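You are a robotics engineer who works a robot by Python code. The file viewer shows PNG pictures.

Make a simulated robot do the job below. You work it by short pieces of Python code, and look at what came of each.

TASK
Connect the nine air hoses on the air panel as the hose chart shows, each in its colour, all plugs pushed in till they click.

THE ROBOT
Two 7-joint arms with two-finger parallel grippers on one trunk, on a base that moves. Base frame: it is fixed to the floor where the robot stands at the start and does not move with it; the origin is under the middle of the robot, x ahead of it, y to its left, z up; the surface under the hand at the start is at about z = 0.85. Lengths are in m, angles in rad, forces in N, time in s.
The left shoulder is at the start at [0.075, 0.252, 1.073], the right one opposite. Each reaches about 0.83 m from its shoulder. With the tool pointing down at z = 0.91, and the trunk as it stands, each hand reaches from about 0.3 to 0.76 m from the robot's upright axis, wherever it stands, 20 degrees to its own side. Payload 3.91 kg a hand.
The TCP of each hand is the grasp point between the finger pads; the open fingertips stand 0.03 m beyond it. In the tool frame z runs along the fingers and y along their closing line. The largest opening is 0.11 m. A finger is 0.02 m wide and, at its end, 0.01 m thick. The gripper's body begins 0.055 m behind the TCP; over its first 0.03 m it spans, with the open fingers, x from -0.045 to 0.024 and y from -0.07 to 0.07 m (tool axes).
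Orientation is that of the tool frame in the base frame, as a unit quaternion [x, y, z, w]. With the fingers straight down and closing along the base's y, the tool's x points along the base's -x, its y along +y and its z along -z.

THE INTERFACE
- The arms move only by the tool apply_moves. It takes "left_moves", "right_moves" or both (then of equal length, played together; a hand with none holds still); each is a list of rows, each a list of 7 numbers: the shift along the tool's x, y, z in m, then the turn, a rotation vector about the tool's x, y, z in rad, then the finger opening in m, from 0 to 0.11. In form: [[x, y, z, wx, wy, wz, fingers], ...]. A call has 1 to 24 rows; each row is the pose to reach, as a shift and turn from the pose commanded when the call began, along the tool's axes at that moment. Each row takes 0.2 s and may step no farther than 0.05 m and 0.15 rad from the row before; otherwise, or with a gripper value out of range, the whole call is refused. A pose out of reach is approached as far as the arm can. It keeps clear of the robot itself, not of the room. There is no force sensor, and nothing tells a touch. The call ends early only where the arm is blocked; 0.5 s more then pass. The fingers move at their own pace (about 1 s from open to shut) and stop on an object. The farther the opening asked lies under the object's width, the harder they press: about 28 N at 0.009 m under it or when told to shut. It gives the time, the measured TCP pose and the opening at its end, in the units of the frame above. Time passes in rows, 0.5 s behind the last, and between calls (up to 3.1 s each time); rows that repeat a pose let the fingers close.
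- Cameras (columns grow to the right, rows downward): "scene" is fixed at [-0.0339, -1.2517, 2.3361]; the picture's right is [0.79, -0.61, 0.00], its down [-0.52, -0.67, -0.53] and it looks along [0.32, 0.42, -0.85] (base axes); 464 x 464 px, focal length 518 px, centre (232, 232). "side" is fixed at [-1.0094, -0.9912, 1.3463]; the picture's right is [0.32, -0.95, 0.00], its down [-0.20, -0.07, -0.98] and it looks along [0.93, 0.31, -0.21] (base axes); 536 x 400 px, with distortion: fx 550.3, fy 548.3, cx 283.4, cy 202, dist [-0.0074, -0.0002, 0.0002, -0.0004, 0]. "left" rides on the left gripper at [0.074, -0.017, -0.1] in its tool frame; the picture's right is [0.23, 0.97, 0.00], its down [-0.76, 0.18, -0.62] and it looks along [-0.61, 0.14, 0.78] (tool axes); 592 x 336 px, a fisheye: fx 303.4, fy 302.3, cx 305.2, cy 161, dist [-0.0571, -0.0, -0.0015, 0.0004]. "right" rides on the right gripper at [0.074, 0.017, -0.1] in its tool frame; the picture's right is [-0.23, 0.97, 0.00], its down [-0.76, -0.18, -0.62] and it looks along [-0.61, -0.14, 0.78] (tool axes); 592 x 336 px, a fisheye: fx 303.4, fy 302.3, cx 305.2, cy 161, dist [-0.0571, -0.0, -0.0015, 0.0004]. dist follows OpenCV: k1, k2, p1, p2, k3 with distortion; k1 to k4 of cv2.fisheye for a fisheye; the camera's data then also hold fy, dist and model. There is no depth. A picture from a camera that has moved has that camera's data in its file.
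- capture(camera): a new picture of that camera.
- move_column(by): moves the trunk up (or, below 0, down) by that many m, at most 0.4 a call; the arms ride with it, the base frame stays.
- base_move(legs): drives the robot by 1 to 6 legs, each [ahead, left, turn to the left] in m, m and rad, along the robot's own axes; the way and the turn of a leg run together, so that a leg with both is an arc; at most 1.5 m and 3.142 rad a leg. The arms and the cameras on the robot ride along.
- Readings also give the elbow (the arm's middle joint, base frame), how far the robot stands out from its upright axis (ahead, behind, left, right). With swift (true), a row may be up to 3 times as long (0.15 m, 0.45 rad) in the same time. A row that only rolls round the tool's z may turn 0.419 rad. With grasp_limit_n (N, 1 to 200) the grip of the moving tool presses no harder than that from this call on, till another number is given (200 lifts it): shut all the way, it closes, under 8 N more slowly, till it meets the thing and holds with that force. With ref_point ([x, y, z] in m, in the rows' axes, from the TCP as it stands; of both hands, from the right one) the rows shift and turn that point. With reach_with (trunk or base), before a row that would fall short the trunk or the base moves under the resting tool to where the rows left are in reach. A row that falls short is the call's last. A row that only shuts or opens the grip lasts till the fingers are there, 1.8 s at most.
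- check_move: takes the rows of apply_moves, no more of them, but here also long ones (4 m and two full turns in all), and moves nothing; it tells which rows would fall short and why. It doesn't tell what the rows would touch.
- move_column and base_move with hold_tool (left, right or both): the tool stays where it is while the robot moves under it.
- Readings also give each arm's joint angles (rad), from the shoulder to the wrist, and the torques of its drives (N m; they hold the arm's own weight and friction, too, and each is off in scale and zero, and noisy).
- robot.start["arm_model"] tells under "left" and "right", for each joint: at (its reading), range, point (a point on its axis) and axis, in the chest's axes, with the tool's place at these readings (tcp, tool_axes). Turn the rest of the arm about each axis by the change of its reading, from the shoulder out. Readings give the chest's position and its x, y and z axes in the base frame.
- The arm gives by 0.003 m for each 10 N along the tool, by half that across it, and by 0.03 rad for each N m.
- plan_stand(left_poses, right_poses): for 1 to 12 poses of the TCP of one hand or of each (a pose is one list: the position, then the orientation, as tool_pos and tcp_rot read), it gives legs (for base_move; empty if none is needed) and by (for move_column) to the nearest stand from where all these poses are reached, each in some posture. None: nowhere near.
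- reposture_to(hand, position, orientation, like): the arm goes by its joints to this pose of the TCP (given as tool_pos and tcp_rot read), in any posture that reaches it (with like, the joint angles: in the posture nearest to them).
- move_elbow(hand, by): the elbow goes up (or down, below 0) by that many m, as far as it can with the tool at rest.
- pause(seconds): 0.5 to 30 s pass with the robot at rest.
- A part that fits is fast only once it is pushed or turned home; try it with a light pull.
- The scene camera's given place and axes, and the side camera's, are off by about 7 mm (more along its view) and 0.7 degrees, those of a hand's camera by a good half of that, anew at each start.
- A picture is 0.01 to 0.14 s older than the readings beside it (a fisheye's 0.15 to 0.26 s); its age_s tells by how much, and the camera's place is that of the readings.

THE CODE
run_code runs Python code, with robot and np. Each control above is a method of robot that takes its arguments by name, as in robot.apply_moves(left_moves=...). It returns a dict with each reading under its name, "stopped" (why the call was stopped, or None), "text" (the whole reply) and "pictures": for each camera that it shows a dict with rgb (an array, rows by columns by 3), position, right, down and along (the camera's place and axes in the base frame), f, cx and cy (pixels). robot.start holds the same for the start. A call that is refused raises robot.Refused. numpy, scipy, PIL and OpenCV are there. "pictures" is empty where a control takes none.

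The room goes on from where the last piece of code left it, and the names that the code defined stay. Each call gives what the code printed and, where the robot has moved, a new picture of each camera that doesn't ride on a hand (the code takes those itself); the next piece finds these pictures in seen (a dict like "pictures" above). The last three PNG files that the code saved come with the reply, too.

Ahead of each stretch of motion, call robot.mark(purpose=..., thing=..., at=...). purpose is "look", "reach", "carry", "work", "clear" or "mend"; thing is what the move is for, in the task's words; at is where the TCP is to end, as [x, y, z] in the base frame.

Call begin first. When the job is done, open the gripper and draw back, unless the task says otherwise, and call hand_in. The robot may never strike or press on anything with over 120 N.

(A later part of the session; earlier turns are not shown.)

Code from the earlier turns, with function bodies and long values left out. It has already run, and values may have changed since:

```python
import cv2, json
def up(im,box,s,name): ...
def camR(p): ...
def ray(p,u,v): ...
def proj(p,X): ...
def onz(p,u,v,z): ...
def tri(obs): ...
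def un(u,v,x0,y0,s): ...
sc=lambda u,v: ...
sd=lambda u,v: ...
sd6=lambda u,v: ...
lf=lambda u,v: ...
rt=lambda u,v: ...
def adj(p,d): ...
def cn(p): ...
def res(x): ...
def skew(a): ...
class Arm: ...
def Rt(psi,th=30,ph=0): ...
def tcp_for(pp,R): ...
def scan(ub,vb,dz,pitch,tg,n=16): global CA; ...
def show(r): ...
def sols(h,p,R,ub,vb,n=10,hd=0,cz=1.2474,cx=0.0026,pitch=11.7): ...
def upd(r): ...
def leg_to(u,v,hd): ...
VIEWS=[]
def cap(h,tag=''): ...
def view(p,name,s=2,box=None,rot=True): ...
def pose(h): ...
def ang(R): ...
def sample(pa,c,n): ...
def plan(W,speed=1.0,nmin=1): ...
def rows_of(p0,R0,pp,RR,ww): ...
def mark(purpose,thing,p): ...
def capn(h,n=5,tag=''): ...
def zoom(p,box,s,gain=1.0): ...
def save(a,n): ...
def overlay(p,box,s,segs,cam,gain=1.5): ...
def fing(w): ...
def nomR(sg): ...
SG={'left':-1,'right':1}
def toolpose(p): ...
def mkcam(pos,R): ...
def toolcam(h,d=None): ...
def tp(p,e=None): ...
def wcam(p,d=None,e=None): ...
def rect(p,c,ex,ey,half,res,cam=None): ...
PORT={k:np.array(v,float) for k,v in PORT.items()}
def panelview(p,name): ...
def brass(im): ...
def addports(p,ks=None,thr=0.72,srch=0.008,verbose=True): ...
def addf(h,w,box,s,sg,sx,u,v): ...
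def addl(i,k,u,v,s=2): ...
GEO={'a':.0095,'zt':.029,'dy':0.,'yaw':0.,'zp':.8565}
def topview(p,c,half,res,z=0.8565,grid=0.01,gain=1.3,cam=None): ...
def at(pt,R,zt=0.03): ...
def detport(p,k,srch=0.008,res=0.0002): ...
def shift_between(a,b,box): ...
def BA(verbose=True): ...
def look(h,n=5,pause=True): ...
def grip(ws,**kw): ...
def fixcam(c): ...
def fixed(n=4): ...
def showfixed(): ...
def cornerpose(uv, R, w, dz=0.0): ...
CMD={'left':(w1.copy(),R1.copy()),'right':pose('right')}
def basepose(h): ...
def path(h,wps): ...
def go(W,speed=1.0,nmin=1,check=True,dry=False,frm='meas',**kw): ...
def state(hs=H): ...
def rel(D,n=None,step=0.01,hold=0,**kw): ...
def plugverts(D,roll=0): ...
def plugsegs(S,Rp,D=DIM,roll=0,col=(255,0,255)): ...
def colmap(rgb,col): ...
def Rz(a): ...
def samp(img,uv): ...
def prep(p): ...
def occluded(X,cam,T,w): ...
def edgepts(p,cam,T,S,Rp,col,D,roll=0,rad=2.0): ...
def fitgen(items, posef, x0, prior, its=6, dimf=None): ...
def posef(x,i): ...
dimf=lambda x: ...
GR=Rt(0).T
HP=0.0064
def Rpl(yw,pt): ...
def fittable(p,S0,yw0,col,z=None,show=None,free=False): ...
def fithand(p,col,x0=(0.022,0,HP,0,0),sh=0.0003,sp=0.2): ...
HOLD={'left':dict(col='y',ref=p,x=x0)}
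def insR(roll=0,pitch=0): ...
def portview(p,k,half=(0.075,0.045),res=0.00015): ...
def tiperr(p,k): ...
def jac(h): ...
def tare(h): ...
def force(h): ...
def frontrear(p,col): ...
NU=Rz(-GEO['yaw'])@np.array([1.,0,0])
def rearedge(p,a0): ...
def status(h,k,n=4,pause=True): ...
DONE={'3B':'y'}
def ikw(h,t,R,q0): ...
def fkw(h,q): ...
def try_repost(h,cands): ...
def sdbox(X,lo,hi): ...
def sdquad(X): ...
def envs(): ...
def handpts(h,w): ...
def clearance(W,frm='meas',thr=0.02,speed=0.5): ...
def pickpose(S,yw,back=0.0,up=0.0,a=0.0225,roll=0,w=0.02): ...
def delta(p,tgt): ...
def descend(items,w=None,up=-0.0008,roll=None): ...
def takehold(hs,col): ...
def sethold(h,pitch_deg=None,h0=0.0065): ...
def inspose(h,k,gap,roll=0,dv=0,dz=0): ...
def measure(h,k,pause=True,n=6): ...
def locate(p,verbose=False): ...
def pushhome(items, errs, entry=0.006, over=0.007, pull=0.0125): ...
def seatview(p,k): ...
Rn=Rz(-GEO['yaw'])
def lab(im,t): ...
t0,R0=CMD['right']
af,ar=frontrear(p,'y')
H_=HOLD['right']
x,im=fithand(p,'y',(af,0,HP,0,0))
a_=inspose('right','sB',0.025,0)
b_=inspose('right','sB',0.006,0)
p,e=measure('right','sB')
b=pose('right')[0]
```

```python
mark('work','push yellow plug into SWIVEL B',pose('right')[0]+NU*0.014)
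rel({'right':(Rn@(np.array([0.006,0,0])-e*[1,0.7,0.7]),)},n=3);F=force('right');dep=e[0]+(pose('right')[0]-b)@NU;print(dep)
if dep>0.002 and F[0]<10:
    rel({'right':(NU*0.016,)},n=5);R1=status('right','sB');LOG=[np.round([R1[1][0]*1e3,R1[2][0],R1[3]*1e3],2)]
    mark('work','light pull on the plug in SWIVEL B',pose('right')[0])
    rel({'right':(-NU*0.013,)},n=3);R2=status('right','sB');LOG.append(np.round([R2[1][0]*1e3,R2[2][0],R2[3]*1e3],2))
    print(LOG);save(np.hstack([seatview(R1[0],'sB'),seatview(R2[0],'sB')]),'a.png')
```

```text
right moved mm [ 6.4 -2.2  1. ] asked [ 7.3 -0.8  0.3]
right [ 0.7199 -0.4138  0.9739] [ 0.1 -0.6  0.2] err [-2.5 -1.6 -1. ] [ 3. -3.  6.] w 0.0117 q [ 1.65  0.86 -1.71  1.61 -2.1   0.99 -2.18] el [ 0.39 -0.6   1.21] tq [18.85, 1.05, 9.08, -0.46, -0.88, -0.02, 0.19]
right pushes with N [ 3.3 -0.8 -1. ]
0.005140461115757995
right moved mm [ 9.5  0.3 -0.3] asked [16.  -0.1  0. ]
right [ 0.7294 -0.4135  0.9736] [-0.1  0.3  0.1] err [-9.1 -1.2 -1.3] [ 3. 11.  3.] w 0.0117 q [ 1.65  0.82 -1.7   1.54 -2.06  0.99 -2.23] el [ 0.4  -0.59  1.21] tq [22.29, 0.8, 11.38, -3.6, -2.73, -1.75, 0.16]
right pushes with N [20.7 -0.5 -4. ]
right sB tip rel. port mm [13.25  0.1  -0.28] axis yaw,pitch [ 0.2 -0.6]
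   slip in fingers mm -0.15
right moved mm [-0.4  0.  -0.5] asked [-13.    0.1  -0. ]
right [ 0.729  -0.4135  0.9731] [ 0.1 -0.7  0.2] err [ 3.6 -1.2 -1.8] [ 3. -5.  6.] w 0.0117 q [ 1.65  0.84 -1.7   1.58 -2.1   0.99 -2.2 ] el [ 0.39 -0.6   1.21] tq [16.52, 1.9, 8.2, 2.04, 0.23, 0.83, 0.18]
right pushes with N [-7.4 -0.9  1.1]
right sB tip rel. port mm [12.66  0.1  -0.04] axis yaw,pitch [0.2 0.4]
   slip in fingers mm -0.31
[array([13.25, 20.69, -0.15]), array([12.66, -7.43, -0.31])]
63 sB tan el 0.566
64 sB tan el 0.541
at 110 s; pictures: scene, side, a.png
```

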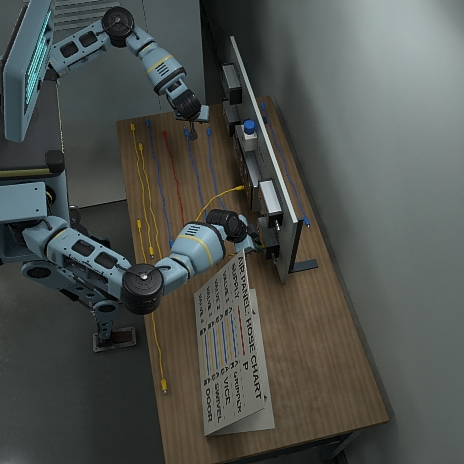

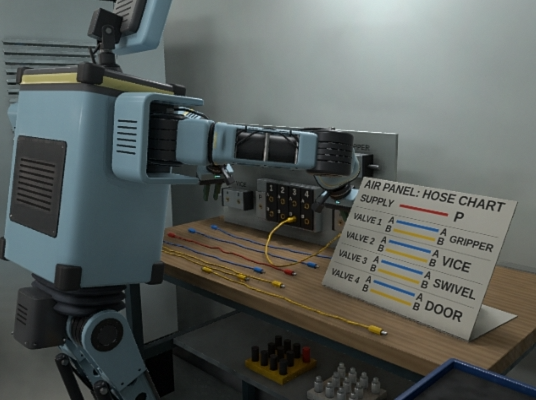

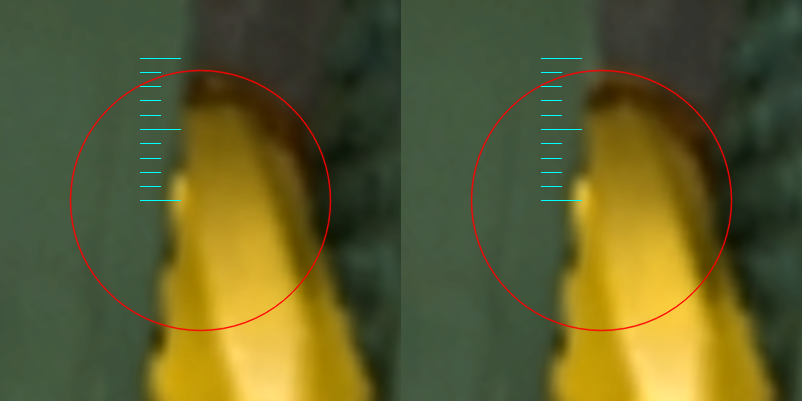

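```python
rel({'right':(-NU*0.0022,)},n=1);R3=status('right','sB')
save(np.hstack([seatview(R_[0],'sB') for R_ in(R1,R2,R3)]),'a.png')
```

```text
right moved mm [-0.9 -1.4 -0.4] asked [-2.2  0.  -0. ]
right [ 0.7269 -0.4144  0.9741] [ 0.2 -0.8  0.3] err [ 3.7 -2.2 -0.8] [ 5. -7.  8.] w 0.0117 q [ 1.65  0.84 -1.7   1.59 -2.1   0.98 -2.19] el [ 0.39 -0.6   1.21] tq [16.46, 2.32, 7.69, 1.81, 0.37, 1.12, 0.13]
right pushes with N [-7.5 -0.8  0.8]
right sB tip rel. port mm [10.99  0.13 -0.31] axis yaw,pitch [0.2 0.4]
   slip in fingers mm -0.34
63 sB tan el 0.566
64 sB tan el 0.541
65 sB tan el 0.532
at 111 s; pictures: scene, side, a.png
```

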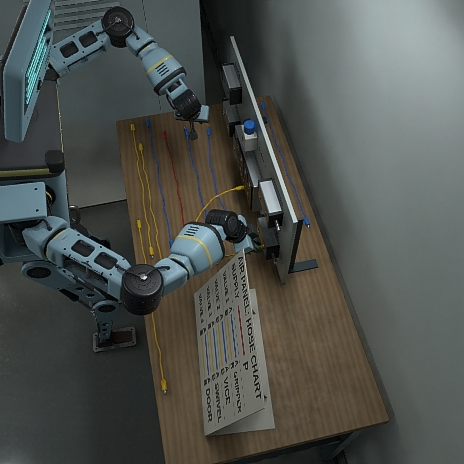

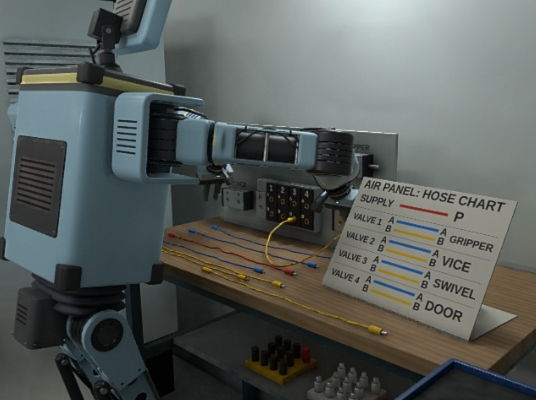

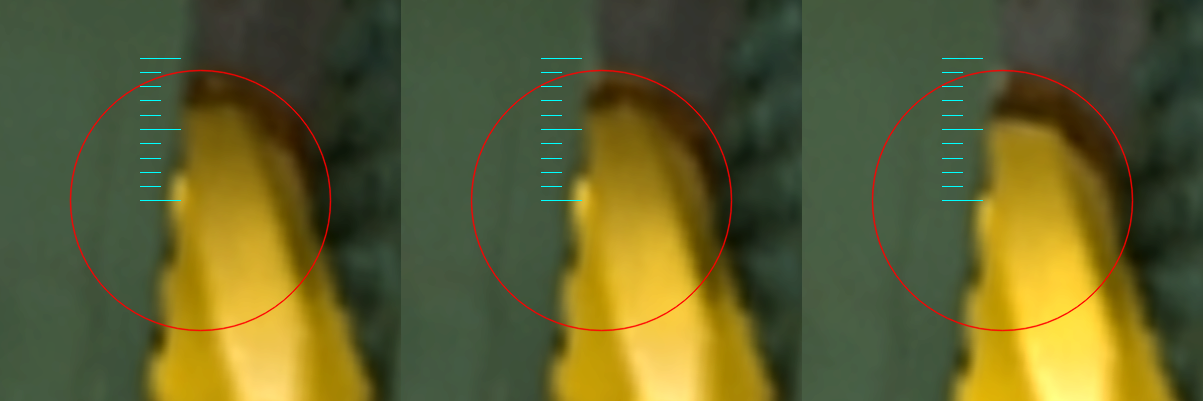

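```python
def seatedge(p,k):
    cam=wcam(p);t,R=tp(p);sg=-SG[p['cam']];ex=(R@GR)[:,1];ex=ex-NU*(ex@NU);ex/=np.linalg.norm(ex);ez=np.cross(NU,ex);ez*=np.sign(ez[2])
    zz=np.linspace(0.002,0.0085,66);X=PORT[k]+zz[:,None,None]*ez+(np.linspace(0.0,0.002,5)*sg)[None,:,None]*ex
    L=samp(prep(p),proj(cam,X.reshape(-1,3)).reshape(66,5,2)).mean(1);col=HOLD[p['cam']]['col']
    ch={'y':L[:,1]+L[:,0],'b':L[:,2]+L[:,1]*.5,'r':2*L[:,0]-L[:,1]}[col];g=-np.gradient(ch);g[:15]=0;i=np.argmax(g);ww=np.clip(g[max(0,i-8):i+9]-0.6*g[i],0,None);return (zz[max(0,i-8):i+9]*ww).sum()/ww.sum()
for i in(29,30,31,32,33): print(i,round(seatedge(VIEWS[i],'3B')*1e3,2),end='; ')
for i in(44,52,53,54,57,58,59,63,64,65): print(i,round(seatedge(VIEWS[i],'sB')*1e3,2),end='; ')
print()
def seatview(p,k,txt=''):
    cam=wcam(p);t,R=tp(p);ex=-(R@GR)[:,1];ex=ex-NU*(ex@NU);ex/=np.linalg.norm(ex);ey=np.cross(NU,ex);ey*=-np.sign(ey[2])
    im,A,B=rect(p,PORT[k],ex,ey,0.013,0.00009);im=np.clip(im*1.7,0,255).astype(np.uint8);c=im.shape[0]//2
    cv2.circle(im,(c,c),int(0.0091/0.00009),(255,0,0),1,cv2.LINE_AA)
    for mm in range(0,11): y=c-int(mm*0.001/0.00009);cv2.line(im,(c-60,y),(c-(45 if mm%5 else 30),y),(0,255,255),1)
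    cv2.putText(im,k+' '+txt,(5,280),0,0.6,(255,255,255),2);return im
def align(items):
    upd(robot.pause(seconds=0.5));M={h:measure(h,k,pause=False) for h,k in items.items()}
    return {h:M[h][1] for h in M},{h:M[h][0] for h in M}
def pushhome(items,errs,entry=0.006,press=0.016,pullN=4.5):
    hs=list(items);nm=' and '.join(items.values());Rn=Rz(-GEO['yaw'])
    mark('work','push plug into port '+nm,pose(hs[0])[0]+NU*0.017)
    if max(np.abs(errs[h][1:]).max() for h in hs)>0.0016 or min(errs[h][0] for h in hs)<-0.012:
        rel({h:(Rn@(np.array([-0.002,0,0])-errs[h]*[1,.8,.8]),) for h in hs},n=2);errs,_=align(items)
        if max(np.abs(errs[h][1:]).max() for h in hs)>0.0018: print('NOT ALIGNED');return errs
    for h in hs: tare(h)
    b={h:pose(h)[0] for h in hs};rel({h:(Rn@(np.array([entry,0,0])-errs[h]*[1,.8,.8]),) for h in hs},n=3);bad=[]
    for h in hs:
        F=force(h);dep=errs[h][0]+(pose(h)[0]-b[h])@NU;print(h,'depth about',round(dep*1e3,1))
        if F[0]>8.5 or (dep<0.002 and F[0]>6): bad.append(h)
    if bad: print('NOT ENTERED',bad);return False
    rel({h:(NU*press,) for h in hs},n=4)
    return seatcheck(items,pullN)
def seatcheck(items,pullN=4.5):
    hs=list(items);nm=' and '.join(items.values())
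    upd(robot.pause(seconds=0.5));R1={h:status(h,items[h],pause=False) for h in hs};E1={h:seatedge(R1[h][0],items[h]) for h in hs}
    if any(R1[h][1][0]+R1[h][3]<0.0112 or R1[h][2][0]<13 for h in hs):
        save(np.hstack([seatview(R1[h][0],items[h],'pressed') for h in hs]),'b.png');print('NOT HOME',E1);return False
    mark('work','light pull on the plug in port '+nm,pose(hs[0])[0])
    rel({h:(-NU*min(0.0125,(R1[h][2][0]+pullN)/2200),) for h in hs},n=3)
    upd(robot.pause(seconds=0.5));R2={h:status(h,items[h],pause=False) for h in hs};E2={h:seatedge(R2[h][0],items[h]) for h in hs}
    save(np.hstack([seatview(R[h][0],items[h],'%.0fN'%R[h][2][0]) for h in hs for R in(R1,R2)]),'b.png');ok=True
    for h in hs:
        d1=R1[h][1][0]+R1[h][3];d2=R2[h][1][0]+R2[h][3];print('>>',h,items[h],'depth',round(d1*1e3,2),round(d2*1e3,2),'edge',round(E1[h]*1e3,2),round(E2[h]*1e3,2),'forces',R1[h][2][0].round(1),R2[h][2][0].round(1))
        if d1-d2<0.0012: DONE[items[h]]=HOLD[h]['col']
        else: ok=False
    return ok
mark('mend','plug freed by the pull in SWIVEL B',pose('right')[0]-NU*0.06)
rel({'right':(-NU*0.058,)},n=5);rel({'right':(NU*0.0455,)},n=4)
errs,ps=align({'right':'sB'})
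```

```text
29 6.11; 30 6.46; 31 6.42; 32 6.46; 33 6.38; 44 6.31; 52 6.4; 53 6.2; 54 5.69; 57 6.18; 58 6.03; 59 5.35; 63 6.51; 64 6.47; 65 5.51; 
right moved mm [-62.5  -0.6   0.5] asked [-58.    0.3  -0. ]
right [ 0.6643 -0.415   0.9746] [-0.1 -0.5 -0.1] err [-0.9 -3.  -0.3] [-1. -2.  3.] w 0.0117 q [ 1.63  0.98 -1.71  1.85 -2.2   1.05 -2.06] el [ 0.36 -0.63  1.21] tq [16.15, 0.51, 8.97, 0.73, -0.48, -0.03, 0.06]
right moved mm [46.6  0.6 -1.6] asked [45.5 -0.3  0. ]
right [ 0.7109 -0.4143  0.973 ] [-0.1 -0.4  0. ] err [ 0.2 -2.2 -1.9] [ 0. -0.  3.] w 0.0117 q [ 1.64  0.88 -1.69  1.65 -2.12  1.01 -2.16] el [ 0.39 -0.61  1.21] tq [17.63, 1.32, 9.0, 1.04, -0.64, -0.11, 0.17]
66 right 4B:-0.8,-0.4(0.92) sA:-0.5,-0.2(0.97)
pose corr [-0.1  0.5  0.3  0.2 -0.   0.1]
   w 0.0117 front/rear change mm 0.02 -0.48
right sB tip rel. port mm [-5.14 -0.23 -0.52] axis yaw,pitch [0.2 0. ]
at 114 s; pictures: scene, side
```

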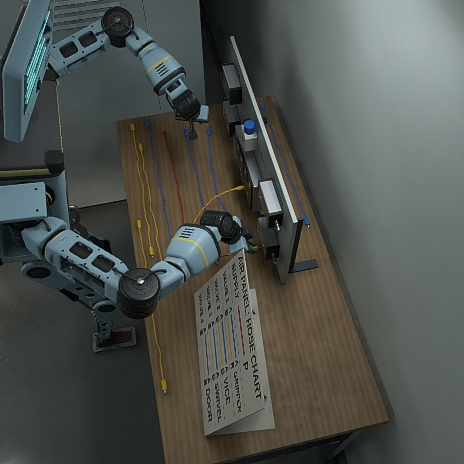

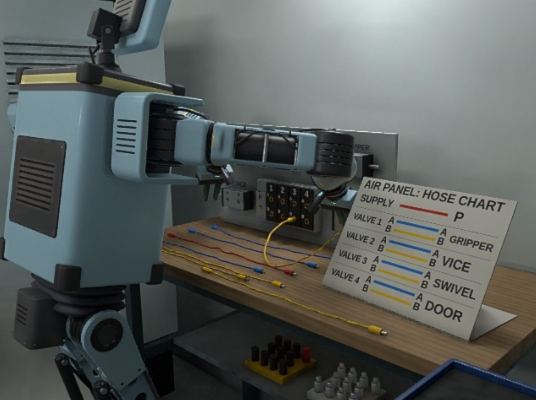

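```python
ok=pushhome({'right':'sB'},errs);print(ok)
```

```text
right moved mm [9.  0.2 0.3] asked [11.1  0.1  0.4]
right [ 0.7195 -0.4142  0.9733] [-0.1 -0.4  0. ] err [-2.3 -2.2 -2. ] [ 0. -0.  3.] w 0.0117 q [ 1.64  0.86 -1.69  1.61 -2.1   1.   -2.19] el [ 0.39 -0.6   1.21] tq [19.05, 0.79, 9.71, -0.59, -0.82, 0.04, 0.12]
right pushes with N [ 2.4 -0.7  0. ]
right depth about 3.9
right moved mm [10.   1.3  1.2] asked [16.  -0.1  0. ]
right [ 0.7295 -0.4129  0.9745] [-0.   0.4  0.1] err [-8.3 -0.8 -0.8] [ 2. 13.  4.] w 0.0117 q [ 1.64  0.82 -1.68  1.55 -2.07  1.   -2.23] el [ 0.4 -0.6  1.2] tq [21.93, 0.17, 11.59, -2.96, -2.25, -1.45, 0.08]
right pushes with N [15.5 -0.2 -1.6]
right sB tip rel. port mm [13.24  0.16 -0.32] axis yaw,pitch [ 0.2 -0.8]
   slip in fingers mm -0.13
right moved mm [-0.4  0.1 -0.4] asked [-9.1  0.1 -0. ]
right [ 0.7293 -0.4128  0.9741] [-0.2 -0.4 -0.1] err [ 0.5 -0.7 -1.2] [-1. -0.  1.] w 0.0117 q [ 1.63  0.84 -1.68  1.57 -2.1   1.   -2.21] el [ 0.4  -0.6   1.21] tq [18.04, 0.9, 9.0, 0.86, -0.43, -0.07, 0.1]
right pushes with N [-1.6  0.3 -0.1]
right sB tip rel. port mm [13.32  0.15 -0.28] axis yaw,pitch [ 0.1 -0. ]
   slip in fingers mm -0.46
>> right sB depth 13.11 12.86 edge 6.54 6.54 forces 15.5 -1.6
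True
at 118 s; pictures: scene, side, b.png
```

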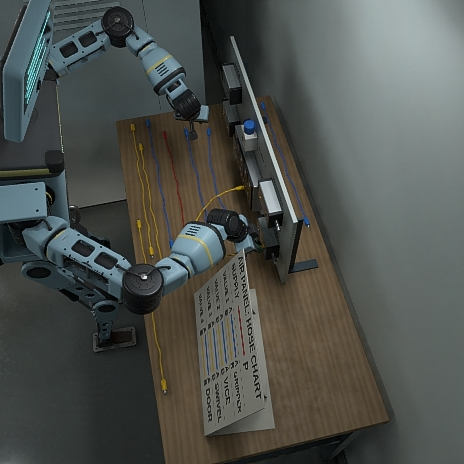

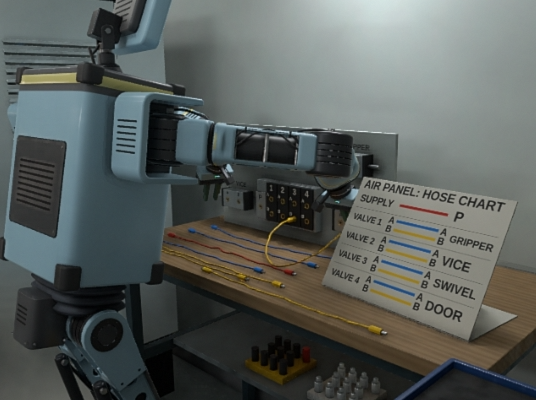

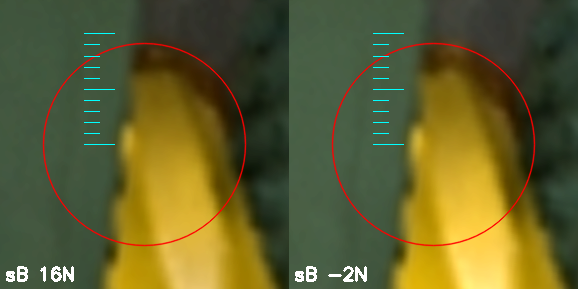

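```python
rel({'right':(-NU*0.0016,)},n=1);R3=status('right','sB');print(seatedge(R3[0],'sB'));save(seatview(R3[0],'sB'),'b.png')
fs=showfixed()
```

```text
right moved mm [-0.9 -1.2 -0.8] asked [-1.6  0.  -0. ]
right [ 0.7283 -0.414   0.9732] [-0.1 -0.7  0.1] err [ 1.1 -2.  -2.1] [ 2. -6.  4.] w 0.0117 q [ 1.63  0.84 -1.68  1.58 -2.1   1.   -2.2 ] el [ 0.4  -0.6   1.21] tq [16.53, 1.88, 7.7, 1.74, -0.01, 0.68, 0.2]
right pushes with N [-5.9 -0.6  0.4]
right sB tip rel. port mm [12.82  0.05 -0.04] axis yaw,pitch [0.2 0.2]
   slip in fingers mm -0.61
0.006556026166840663
at 119 s; pictures: scene, side, b.png, sc.png, sd.png
```

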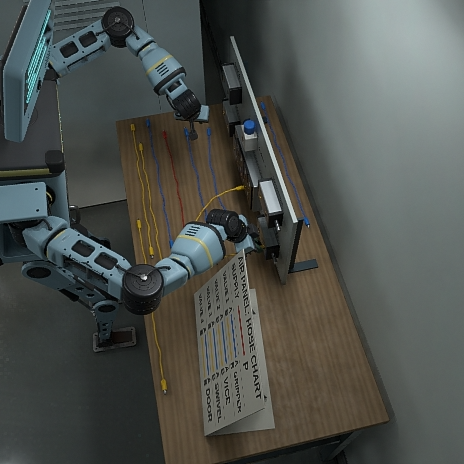

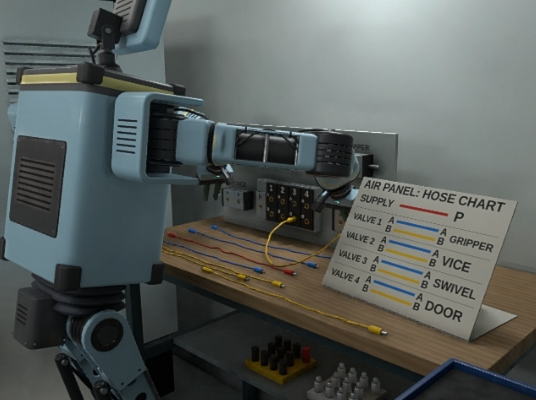

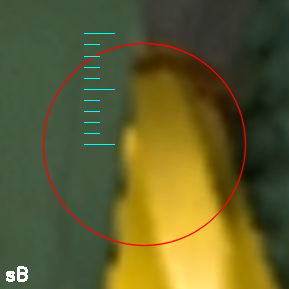

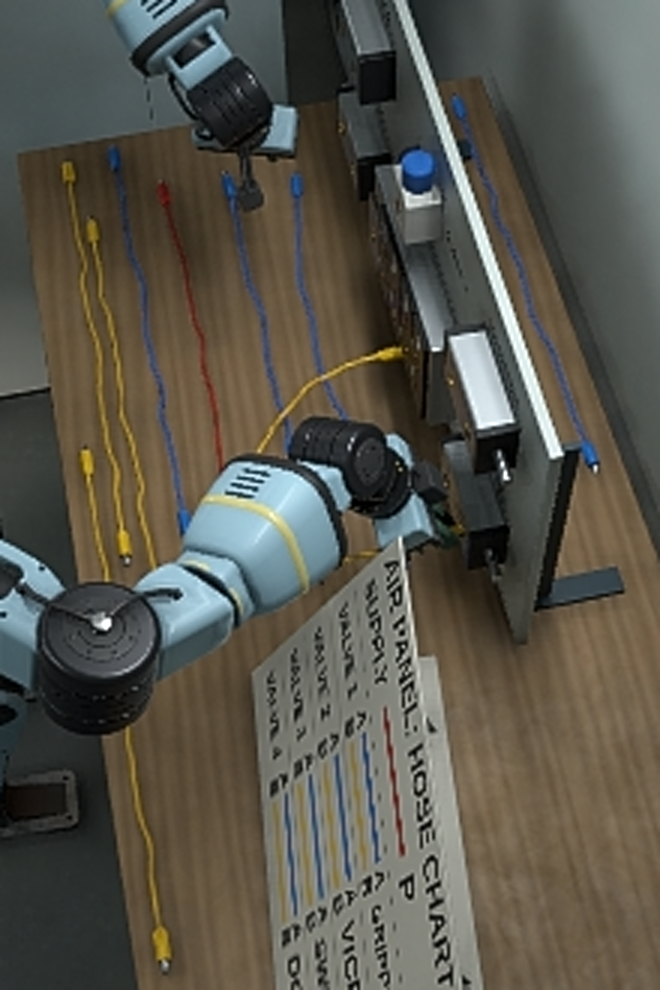

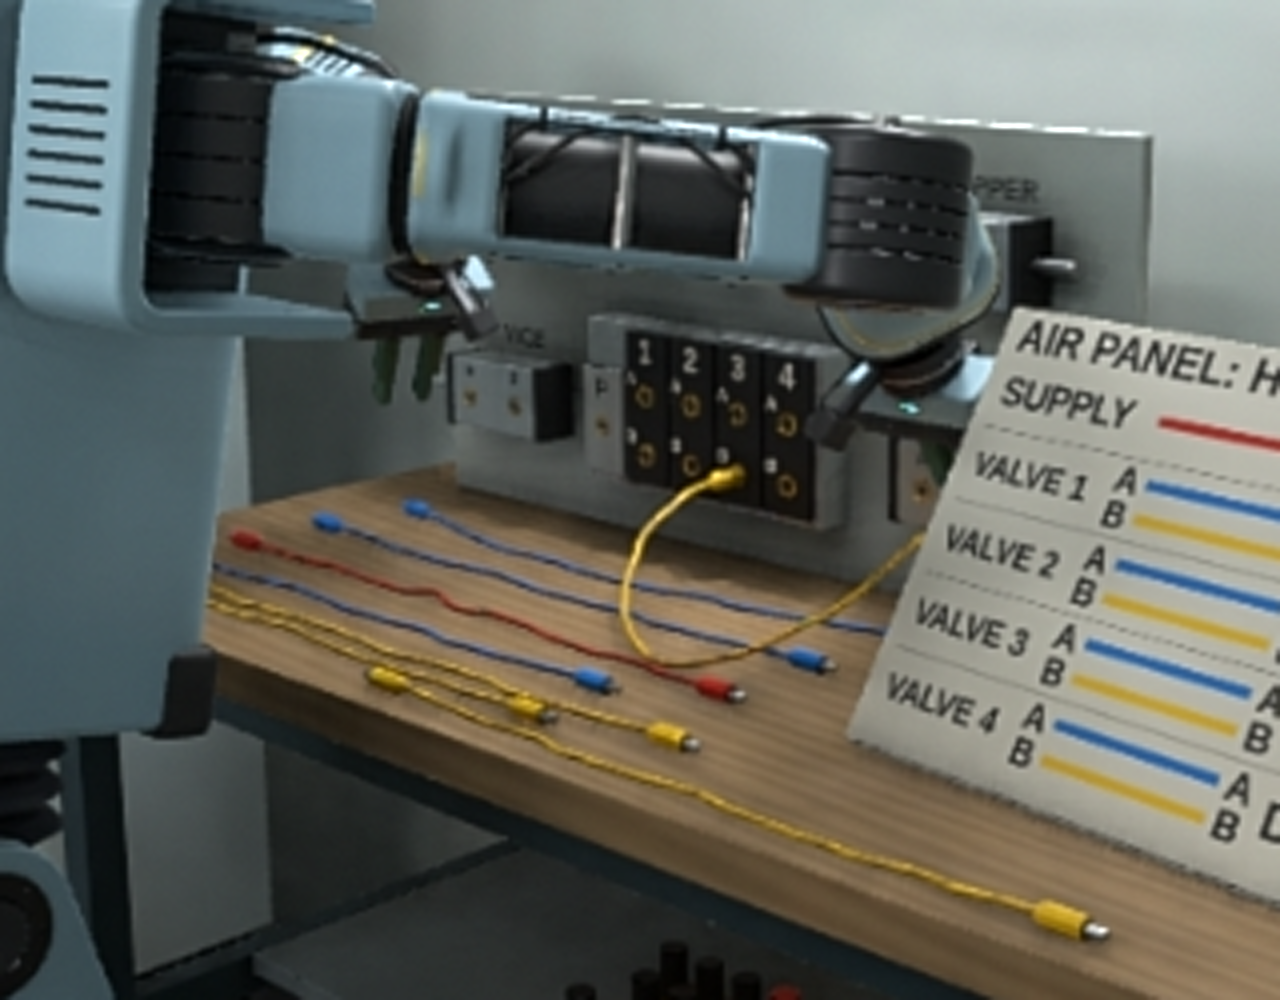

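```python
def seatcheck(items,pullN=4.8):
    hs=list(items);nm=' and '.join(items.values())
    upd(robot.pause(seconds=0.5));R1={h:status(h,items[h],pause=False) for h in hs};E1={h:seatedge(R1[h][0],items[h]) for h in hs}
    if any(R1[h][1][0]+R1[h][3]<0.0112 or R1[h][2][0]<13 for h in hs):
        save(np.hstack([seatview(R1[h][0],items[h],'pressed') for h in hs]),'b.png');print('NOT HOME',E1,{h:(R1[h][1][0]+R1[h][3],R1[h][2][0]) for h in hs});return False
    mark('work','light pull on the plug in port '+nm,pose(hs[0])[0])
    rel({h:(-NU*min(0.0125,(R1[h][2][0]+pullN)/2100),) for h in hs},n=3)
    F={h:force(h)[0] for h in hs};more={h:(-NU*min(0.002,(F[h]+pullN)/2300),) for h in hs if F[h]>-2.8}
    if more: rel(more,n=1)
    upd(robot.pause(seconds=0.5));R2={h:status(h,items[h],pause=False) for h in hs};E2={h:seatedge(R2[h][0],items[h]) for h in hs}
    save(np.hstack([seatview(R[h][0],items[h],'%.0fN'%R[h][2][0]) for h in hs for R in(R1,R2)]),'b.png');ok=True
    for h in hs:
        d1=R1[h][1][0]+R1[h][3];d2=R2[h][1][0]+R2[h][3];print('>>',h,items[h],'depth',round(d1*1e3,2),round(d2*1e3,2),'edge',round(E1[h]*1e3,2),round(E2[h]*1e3,2),'forces',R1[h][2][0].round(1),R2[h][2][0].round(1))
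        if d1-d2<0.0012: DONE[items[h]]=HOLD[h]['col']
        else: ok=False
    return ok
pl_=capn('left',6);addports(pl_,thr=0.8,srch=0.004);locate(pl_)
SL,ywL,im=fittable(pl_,(0.703,0.178),np.radians(80),'b')
SR,ywR,im2=fittable(VIEWS[37],(0.703,-0.394),np.radians(-85),'b');save(np.hstack([im,im2]),'a.png')
def away(h,back=0.022,up=0.032,w=0.024):
    t0,R0=pose(h);return (t0+[-back,0,up],R0,w)
aR=pickpose(SR,ywR,0.004,0.022);aL=pickpose(SL,ywL,0.004,0.022)
W={'right':[away('right'),((0.675,-0.365,1.01),Rt(-35),0.024),(aR[0]+[-0.012,0.01,0.05],Rt(-75),0.024),(*aR,0.024)],'left':[(aL[0]+[-0.01,-0.01,0.05],aL[1],0.024),(*aL,0.024)]}
clearance({'right':W['right']+[(*pickpose(SR,ywR),0.024)],'left':W['left']+[(*pickpose(SL,ywL),0.024)]},thr=0.025);go(W,dry=True)
```

```text
70 left vB:0.4,0.4(0.98) vA:0.5,0.4(0.94)
left shoulder [0.7024 0.18   0.8568] yaw 81.3 pitch -0.0 rms 0.26 78 | in hand mm [  78.3  -27.9 -111.1] yaw 11.6
right shoulder [ 0.6988 -0.3926  0.8568] yaw -88.8 pitch 0.0 rms 0.35 103 | in hand mm [ 85.4 -23.2 -15.3] yaw -58.0
right clear: {'valve': (0.002, 'wrist', '23/23'), 'swiv': (0.003, 'body', '23/23'), 'grip': (0.015, 'wrist', '22/23'), 'plugsB': (0.003, 'finger', '1/23'), 'chart': (0.018, 'body', '2/23')} end q [ 1.45  0.31 -1.62  1.01 -2.15  1.64 -0.81] el [ 0.46 -0.44  1.14]
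left clear: {'vice': (0.005, 'body', '23/23'), 'door': (0.015, 'wrist', '17/23')} end q [ 1.73  0.3  -2.2   1.1  -1.74  1.31 -0.81] el [0.47 0.21 1.21]
14 every row is in reach
at 119 s; pictures: scene, side, a.png
```

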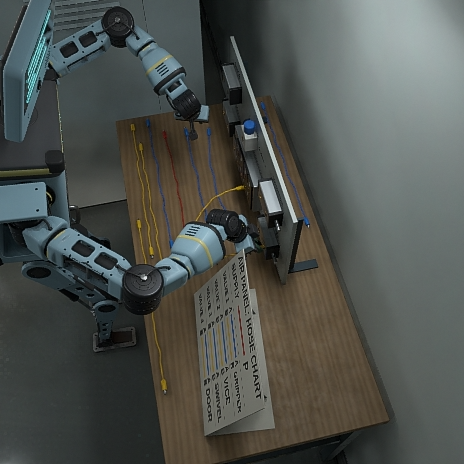

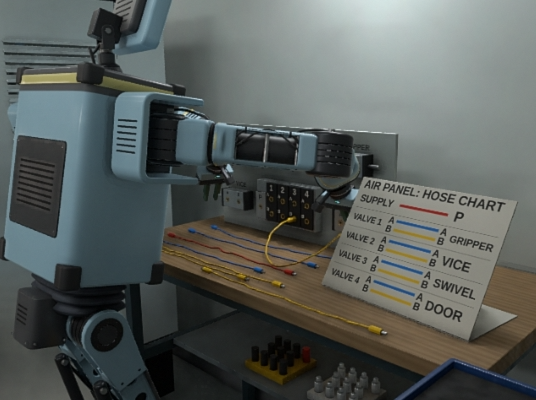

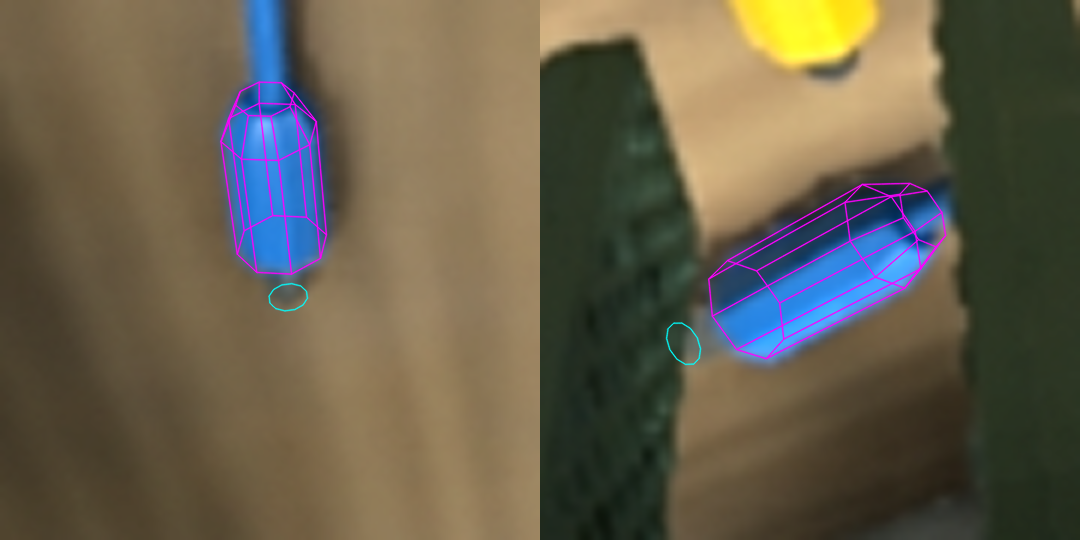

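```python
def offs(S,yw,lat=0,dyw=0):
    # grasp frame shifted sideways (left +) and turned about the plug's middle
    d=np.array([np.cos(yw),np.sin(yw)]);m=np.array(S[:2])-d*0.016+np.array([-d[1],d[0]])*lat;y2=yw+np.radians(dyw)
    return m+np.array([np.cos(y2),np.sin(y2)])*0.016,y2
def release(hs,w=0.024):
    rel({h:(NU*0.002,None,w) for h in hs},n=1,hold=1)
gR=offs(SR,ywR,-0.005,9);gL=offs(SL,ywL,0.004,-3)
aR=pickpose(*gR,0.004,0.022);aL=pickpose(*gL,0.004,0.022)
mark('clear','plug in SWIVEL B',away('right')[0])
release(['right'])
W={'right':[away('right'),((0.672,-0.36,1.01),Rt(-35),0.032),(aR[0]+[-0.012,0.01,0.05],Rt(-72),0.032),(*aR,0.032)],'left':[(aL[0]+[-0.01,-0.01,0.05],aL[1],0.03),(*aL,0.03)]}
clearance({'right':W['right']+[(*pickpose(*gR),0.032)],'left':W['left']+[(*pickpose(*gL),0.03)]},thr=0.025)
mark('reach','plugs of the innermost blue hose',aR[0])
go(W)
pl_,pr=look(['left','right'],6)
for q in(pl_,pr): addports(q,thr=0.8,srch=0.004);locate(q)
SL,ywL,im=fittable(pl_,SL,ywL,'b');SR,ywR,im2=fittable(pr,SR,ywR,'b');save(np.hstack([im,im2]),'a.png')
def both(a,b,n='lr.png'): save(np.vstack([zoom(a,(0,0,592,300),2),zoom(b,(0,0,592,300),2)]),n)
both(pl_,pr)
```

```text
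right moved mm [-0.6  0.2 -0.3] asked [ 2. -0.  0.]
right [ 0.7277 -0.4139  0.9729] [-0.1 -0.7  0.1] err [-1.5 -1.8 -2.4] [ 2. -6.  4.] w 0.024 q [ 1.63  0.84 -1.68  1.58 -2.1   1.   -2.2 ] el [ 0.39 -0.6   1.21] tq [18.93, 0.23, 8.91, 0.45, -0.43, 0.05, 0.09]
right clear: {'valve': (0.023, 'wrist', '21/21'), 'swiv': (0.009, 'body', '21/21'), 'plugsB': (0.005, 'finger', '1/21'), 'chart': (0.019, 'body', '2/21')} end q [ 1.45  0.38 -1.64  1.15 -2.18  1.61 -0.87] el [ 0.45 -0.47  1.14]
left clear: {'vice': (0.009, 'body', '20/21'), 'door': (0.024, 'wrist', '15/21')} end q [ 1.74  0.32 -2.21  1.16 -1.76  1.29 -0.82] el [0.47 0.22 1.21]
rows 13 t 122.4
right [ 0.6914 -0.358   0.9039] [-79.9  -0.   -0.2] err [0.9 2.1 0.6] [-1.  3. -2.] w 0.0317 q [ 1.5   0.38 -1.66  1.19 -2.14  1.65 -0.86] el [ 0.46 -0.47  1.15] tq [20.87, 0.58, 7.01, 1.19, -0.66, 0.54, 0.16]
left [0.6924 0.1492 0.9044] [78.1 -0.1  0.3] err [-0.2  0.9  1.1] [ 3.  5. -3.] w 0.0296 q [ 1.79  0.34 -2.19  1.21 -1.76  1.34 -0.82] el [0.47 0.22 1.23] tq [19.42, -1.03, 5.5, -3.07, -0.33, 0.28, 0.02]
71 left vB:0.4,1.0(0.95)
72 right 
no ports seen
left shoulder [0.7023 0.1791 0.8568] yaw 80.0 pitch 0.0 rms 0.21 118 | in hand mm [ 24.1  -3.4 -15.5] yaw 1.8
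right shoulder [ 0.7016 -0.3944  0.8568] yaw -85.9 pitch -0.0 rms 0.22 111 | in hand mm [ 31.8   2.9 -15.6] yaw -6.2
at 123 s; pictures: scene, side, a.png, lr.png
```

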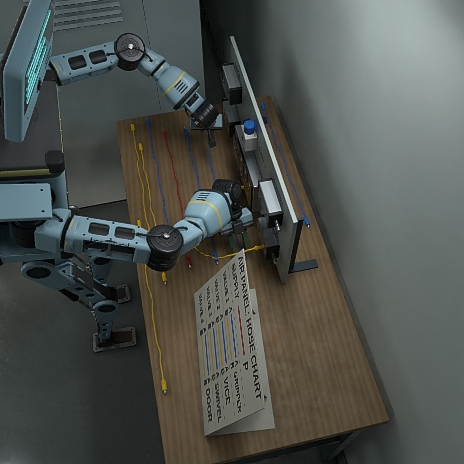

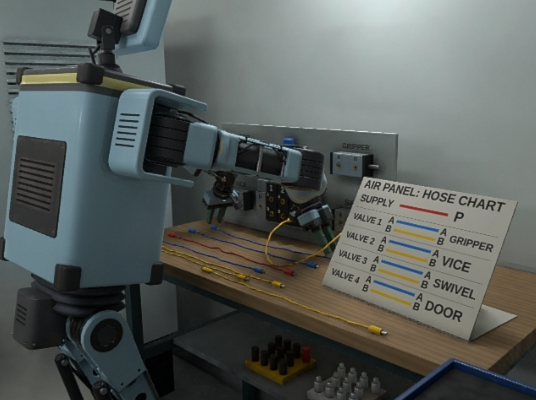

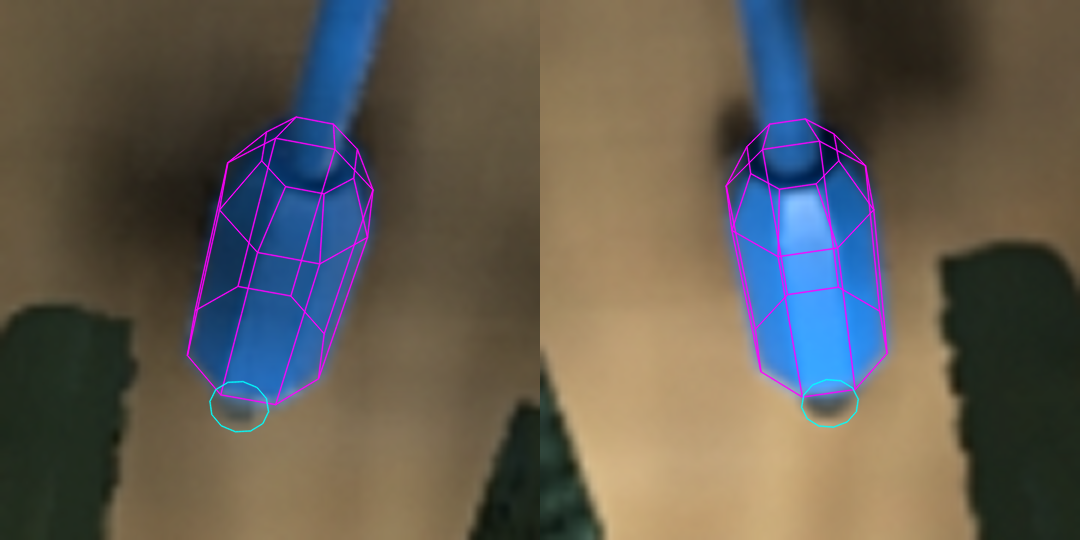

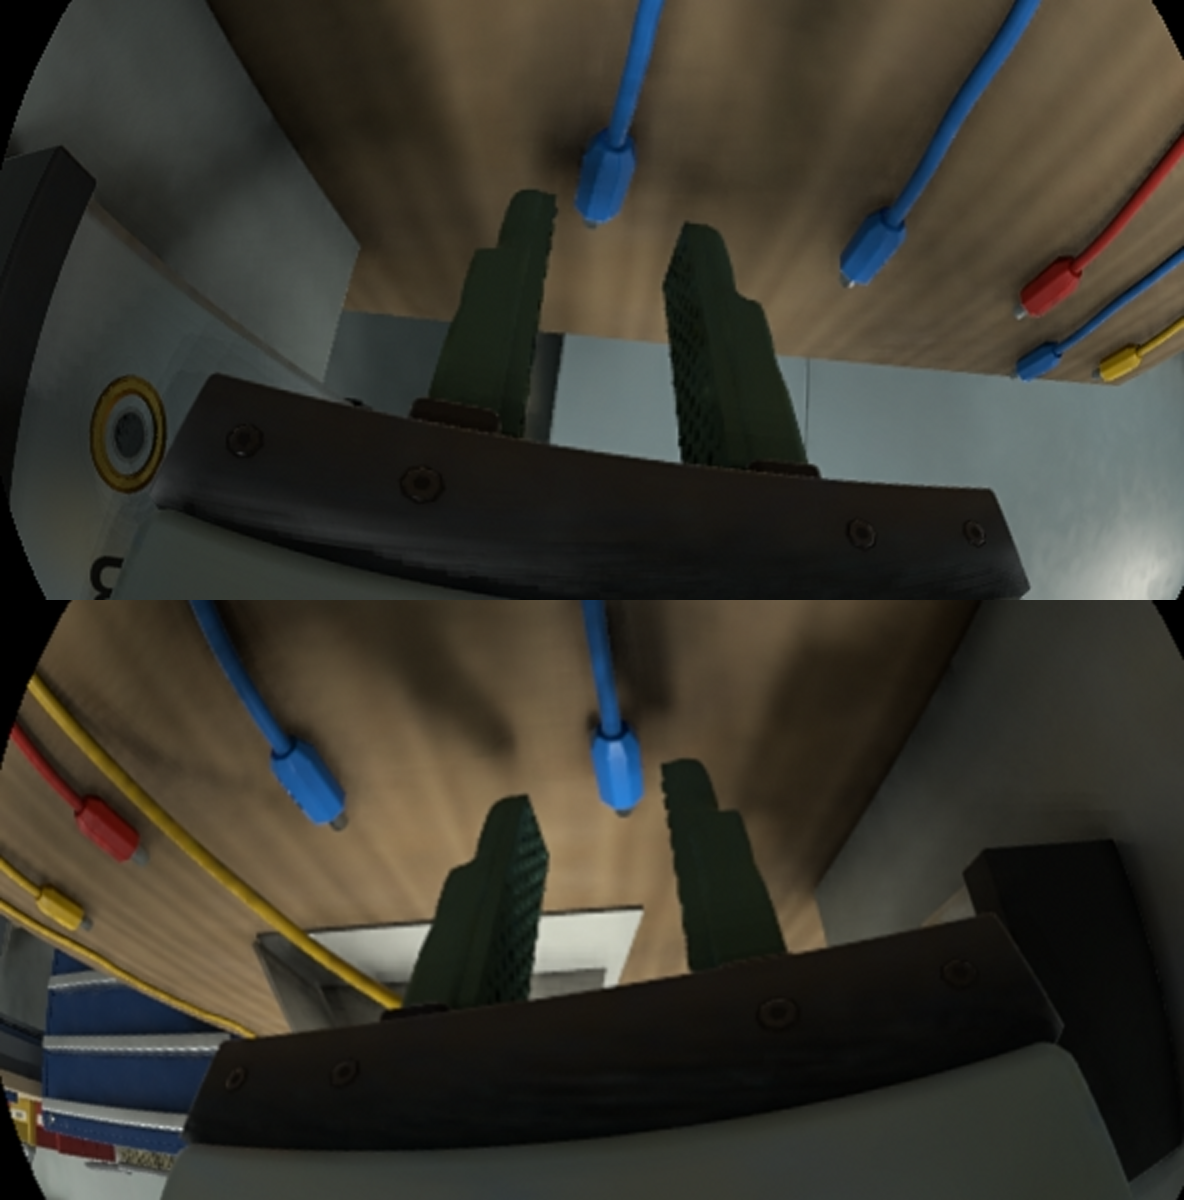

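```python
gR=offs(SR,ywR,-0.005,6);gL=offs(SL,ywL,0.004,-2)
mark('reach','plugs of the innermost blue hose',pickpose(*gR)[0])
descend({'left':(pl_,*gL),'right':(pr,*gR)})
ps=takehold(['left','right'],'b');state()
```

```text
left moved mm [  0.9   1.3 -21.1] asked [ -0.    1.6 -22.7]
right moved mm [  1.4 -10.6 -22.2] asked [  1.2  -8.7 -22.9]
left [0.6935 0.1516 0.8829] [78.2 -0.2 -0.2] err [0.9 1.7 2.3] [5. 2. 2.] w 0.0296 q [ 1.71  0.34 -2.16  1.16 -1.81  1.32 -0.82] el [0.47 0.22 1.21] tq [19.96, 0.08, 5.25, -2.88, -0.29, 0.25, 0.07]
right [ 0.6926 -0.3688  0.8817] [-79.8   0.1  -0. ] err [0.9 0.1 1.3] [2. 2. 3.] w 0.0317 q [ 1.47  0.38 -1.67  1.15 -2.16  1.6  -0.87] el [ 0.45 -0.47  1.14] tq [20.4, 0.34, 6.86, 1.28, -0.63, 0.53, 0.16]
left pushes with N [ 0.1  0.2 -1.7]
right pushes with N [ 0.1 -0.3 -1.3]
grip {'left': 0.012, 'right': 0.0119} None
left pushes with N [-0.1  0.9 -1.3]
left in hand: shoulder mm [22.17  0.23  6.79] yaw,pitch [0.1 0.9] +- [0.56 0.17 0.28] [0.5 0.6] tip [34.17  0.26  6.97] rms 0.37 64
   corner z 0.8505 front,rear 23.19 -5.8 len 28.98 pitch deg -0.9
right pushes with N [ 0.  -0.2 -1.2]
right in hand: shoulder mm [20.03  0.31  6.43] yaw,pitch [0.5 0. ] +- [0.47 0.15 0.26] [0.4 0.5] tip [32.03  0.43  6.43] rms 0.29 77
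   corner z 0.851 front,rear 20.36 -8.79 len 29.15 pitch deg -0.7
left [0.693  0.1526 0.8816] [78.2  0.1 -0.1] err [0.3 2.7 1. ] [1. 3. 1.] w 0.012 q [ 1.71  0.34 -2.16  1.16 -1.81  1.32 -0.82] el [0.47 0.22 1.21] tq [20.33, 0.53, 4.9, -2.93, -0.37, 0.4, 0.06]
right [ 0.6923 -0.3687  0.8818] [-79.8   0.1  -0. ] err [0.7 0.2 1.4] [2. 2. 3.] w 0.0119 q [ 1.47  0.38 -1.67  1.15 -2.16  1.6  -0.87] el [ 0.45 -0.47  1.14] tq [20.63, 0.17, 6.95, 0.94, -0.56, 0.53, 0.17]
at 125 s; pictures: scene, side, a.png
```

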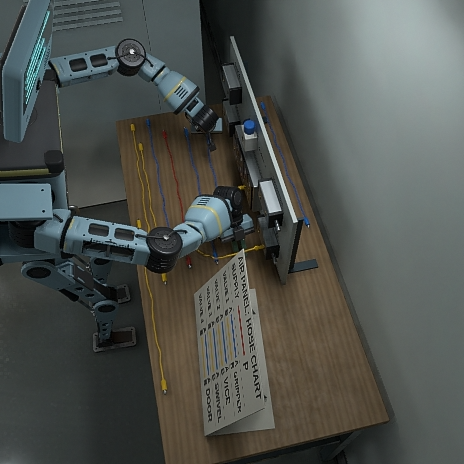

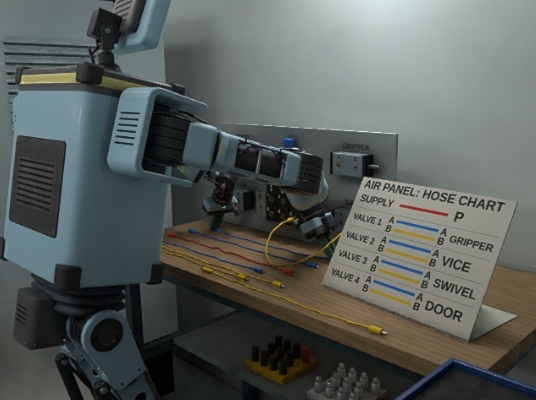

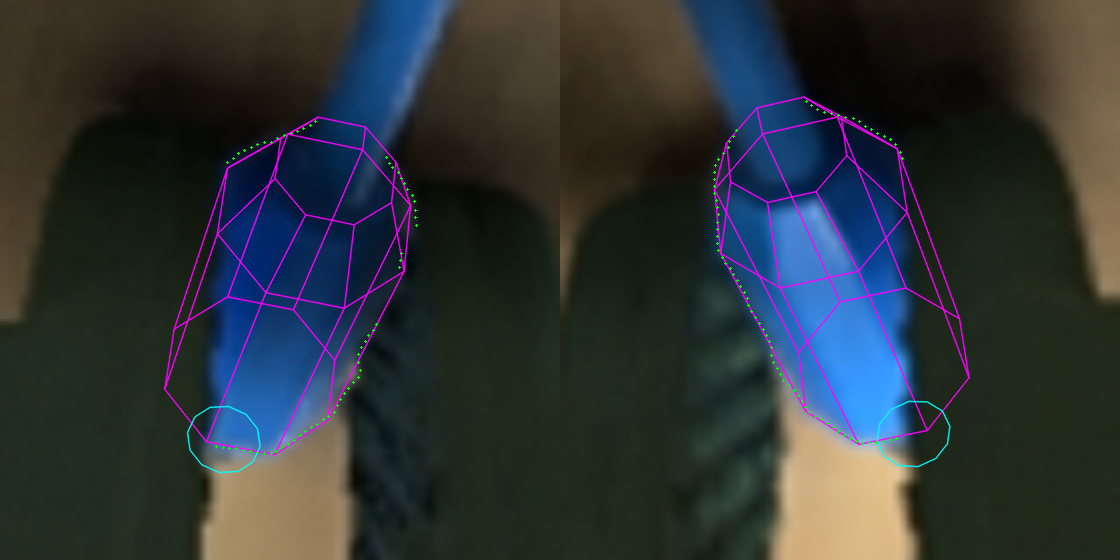

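```python
def inswps(h,k,g0=0.032,g1=0.005): return [(*inspose(h,k,g0),0),(*inspose(h,k,g1),0)]
def go2(W1,items,speed=0.8,g0=0.032,g1=0.005,thr=0.02,dry=False):
    W={h:W1[h]+inswps(h,items[h],g0,g1) for h in items}
    clearance({h:W[h]+[(*inspose(h,items[h],-0.013),0)] for h in W},thr=thr)
    c=go({h:W[h]+[(*inspose(h,items[h],-0.02),0)] for h in W},dry=True)
    if dry or 'short' in c['text']: return None
    mark('carry','hose plugs to ports '+' and '.join(items.values()),W[list(W)[0]][-1][0])
    go(W,speed=speed);errs,ps=align(items)
    save(np.vstack([portview(ps[h],items[h],(0.075,0.035),0.00015) for h in items]),'a.png');return errs
sethold('left',0,0.0065);sethold('right',0,0.0063)
items={'left':'3A','right':'sA'}
W1={'left':[((0.682,0.125,0.945),Rt(68),0),((0.655,-0.04,1.025),Rt(25),0)],'right':[((0.685,-0.355,0.935),Rt(-70),0),((0.668,-0.35,0.98),Rt(-25),0)]}
errs=go2(W1,items);fs=showfixed()
```

```text
left a 23.0 tip h 6.5 pitch 0.0
right a 20.6 tip h 6.3 pitch 0.0
left clear: {'valve': (0.004, 'finger', '29/29'), 'vice': (0.012, 'body', '1/29')} end q [ 1.86 -0.07 -1.98  1.11 -1.83  1.05 -1.82] el [0.48 0.08 1.26]
right clear: {'swiv': (0.001, 'finger', '29/29')} end q [ 1.68  0.7  -1.74  1.56 -2.11  1.04 -2.08] el [ 0.42 -0.56  1.21]
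15 every row is in reach
rows 17 t 129.0
left [ 0.7114 -0.1689  1.0031] [-0.  -0.1  0.1] err [ 0.2 -1.8 -2.7] [ 1. -2.  4.] w 0.0119 q [ 1.88 -0.04 -1.98  1.2  -1.87  1.08 -1.74] el [0.48 0.09 1.26] tq [19.66, -0.3, 6.69, -2.89, -0.4, -0.07, 0.14]
right [ 0.7133 -0.3544  0.9742] [-0.6  0.  -0.2] err [ 0.6 -1.2 -0.6] [-3.  1. -5.] w 0.0118 q [ 1.67  0.74 -1.73  1.65 -2.14  1.07 -2.03] el [ 0.42 -0.58  1.21] tq [18.15, -0.38, 9.0, 0.28, -0.64, 0.16, 0.16]
75 left 1A:0.6,-0.1(0.98) 1B:0.7,-0.3(0.96) 2A:0.3,-0.2(0.97) 2B:0.4,-0.5(0.98) 4A:-0.0,-0.5(0.98) 4B:0.1,-0.6(0.98) P:1.0,-0.3(0.94) vB:1.7,-0.1(0.87) sA:0.2,-0.5(0.85)
pose corr [ 0.6 -0.1  0.1 -1.2 -0.1 -0.1]
   w 0.0119 front/rear change mm 0.44 0.02
left 3A tip rel. port mm [-4.15 -1.05 -2.93] axis yaw,pitch [0.1 0. ]
76 right 3A:-1.6,0.1(0.85) 4A:-1.5,-0.2(0.97) 4B:-1.4,0.1(0.95)
pose corr [-0.5  0.9  0.2  0.1 -0.   0.4]
   w 0.0118 front/rear change mm 0.16 0.27
right sA tip rel. port mm [-4.31 -0.35 -0.47] axis yaw,pitch [-0.3 -0.2]
at 130 s; pictures: scene, side, a.png, sc.png, sd.png
```

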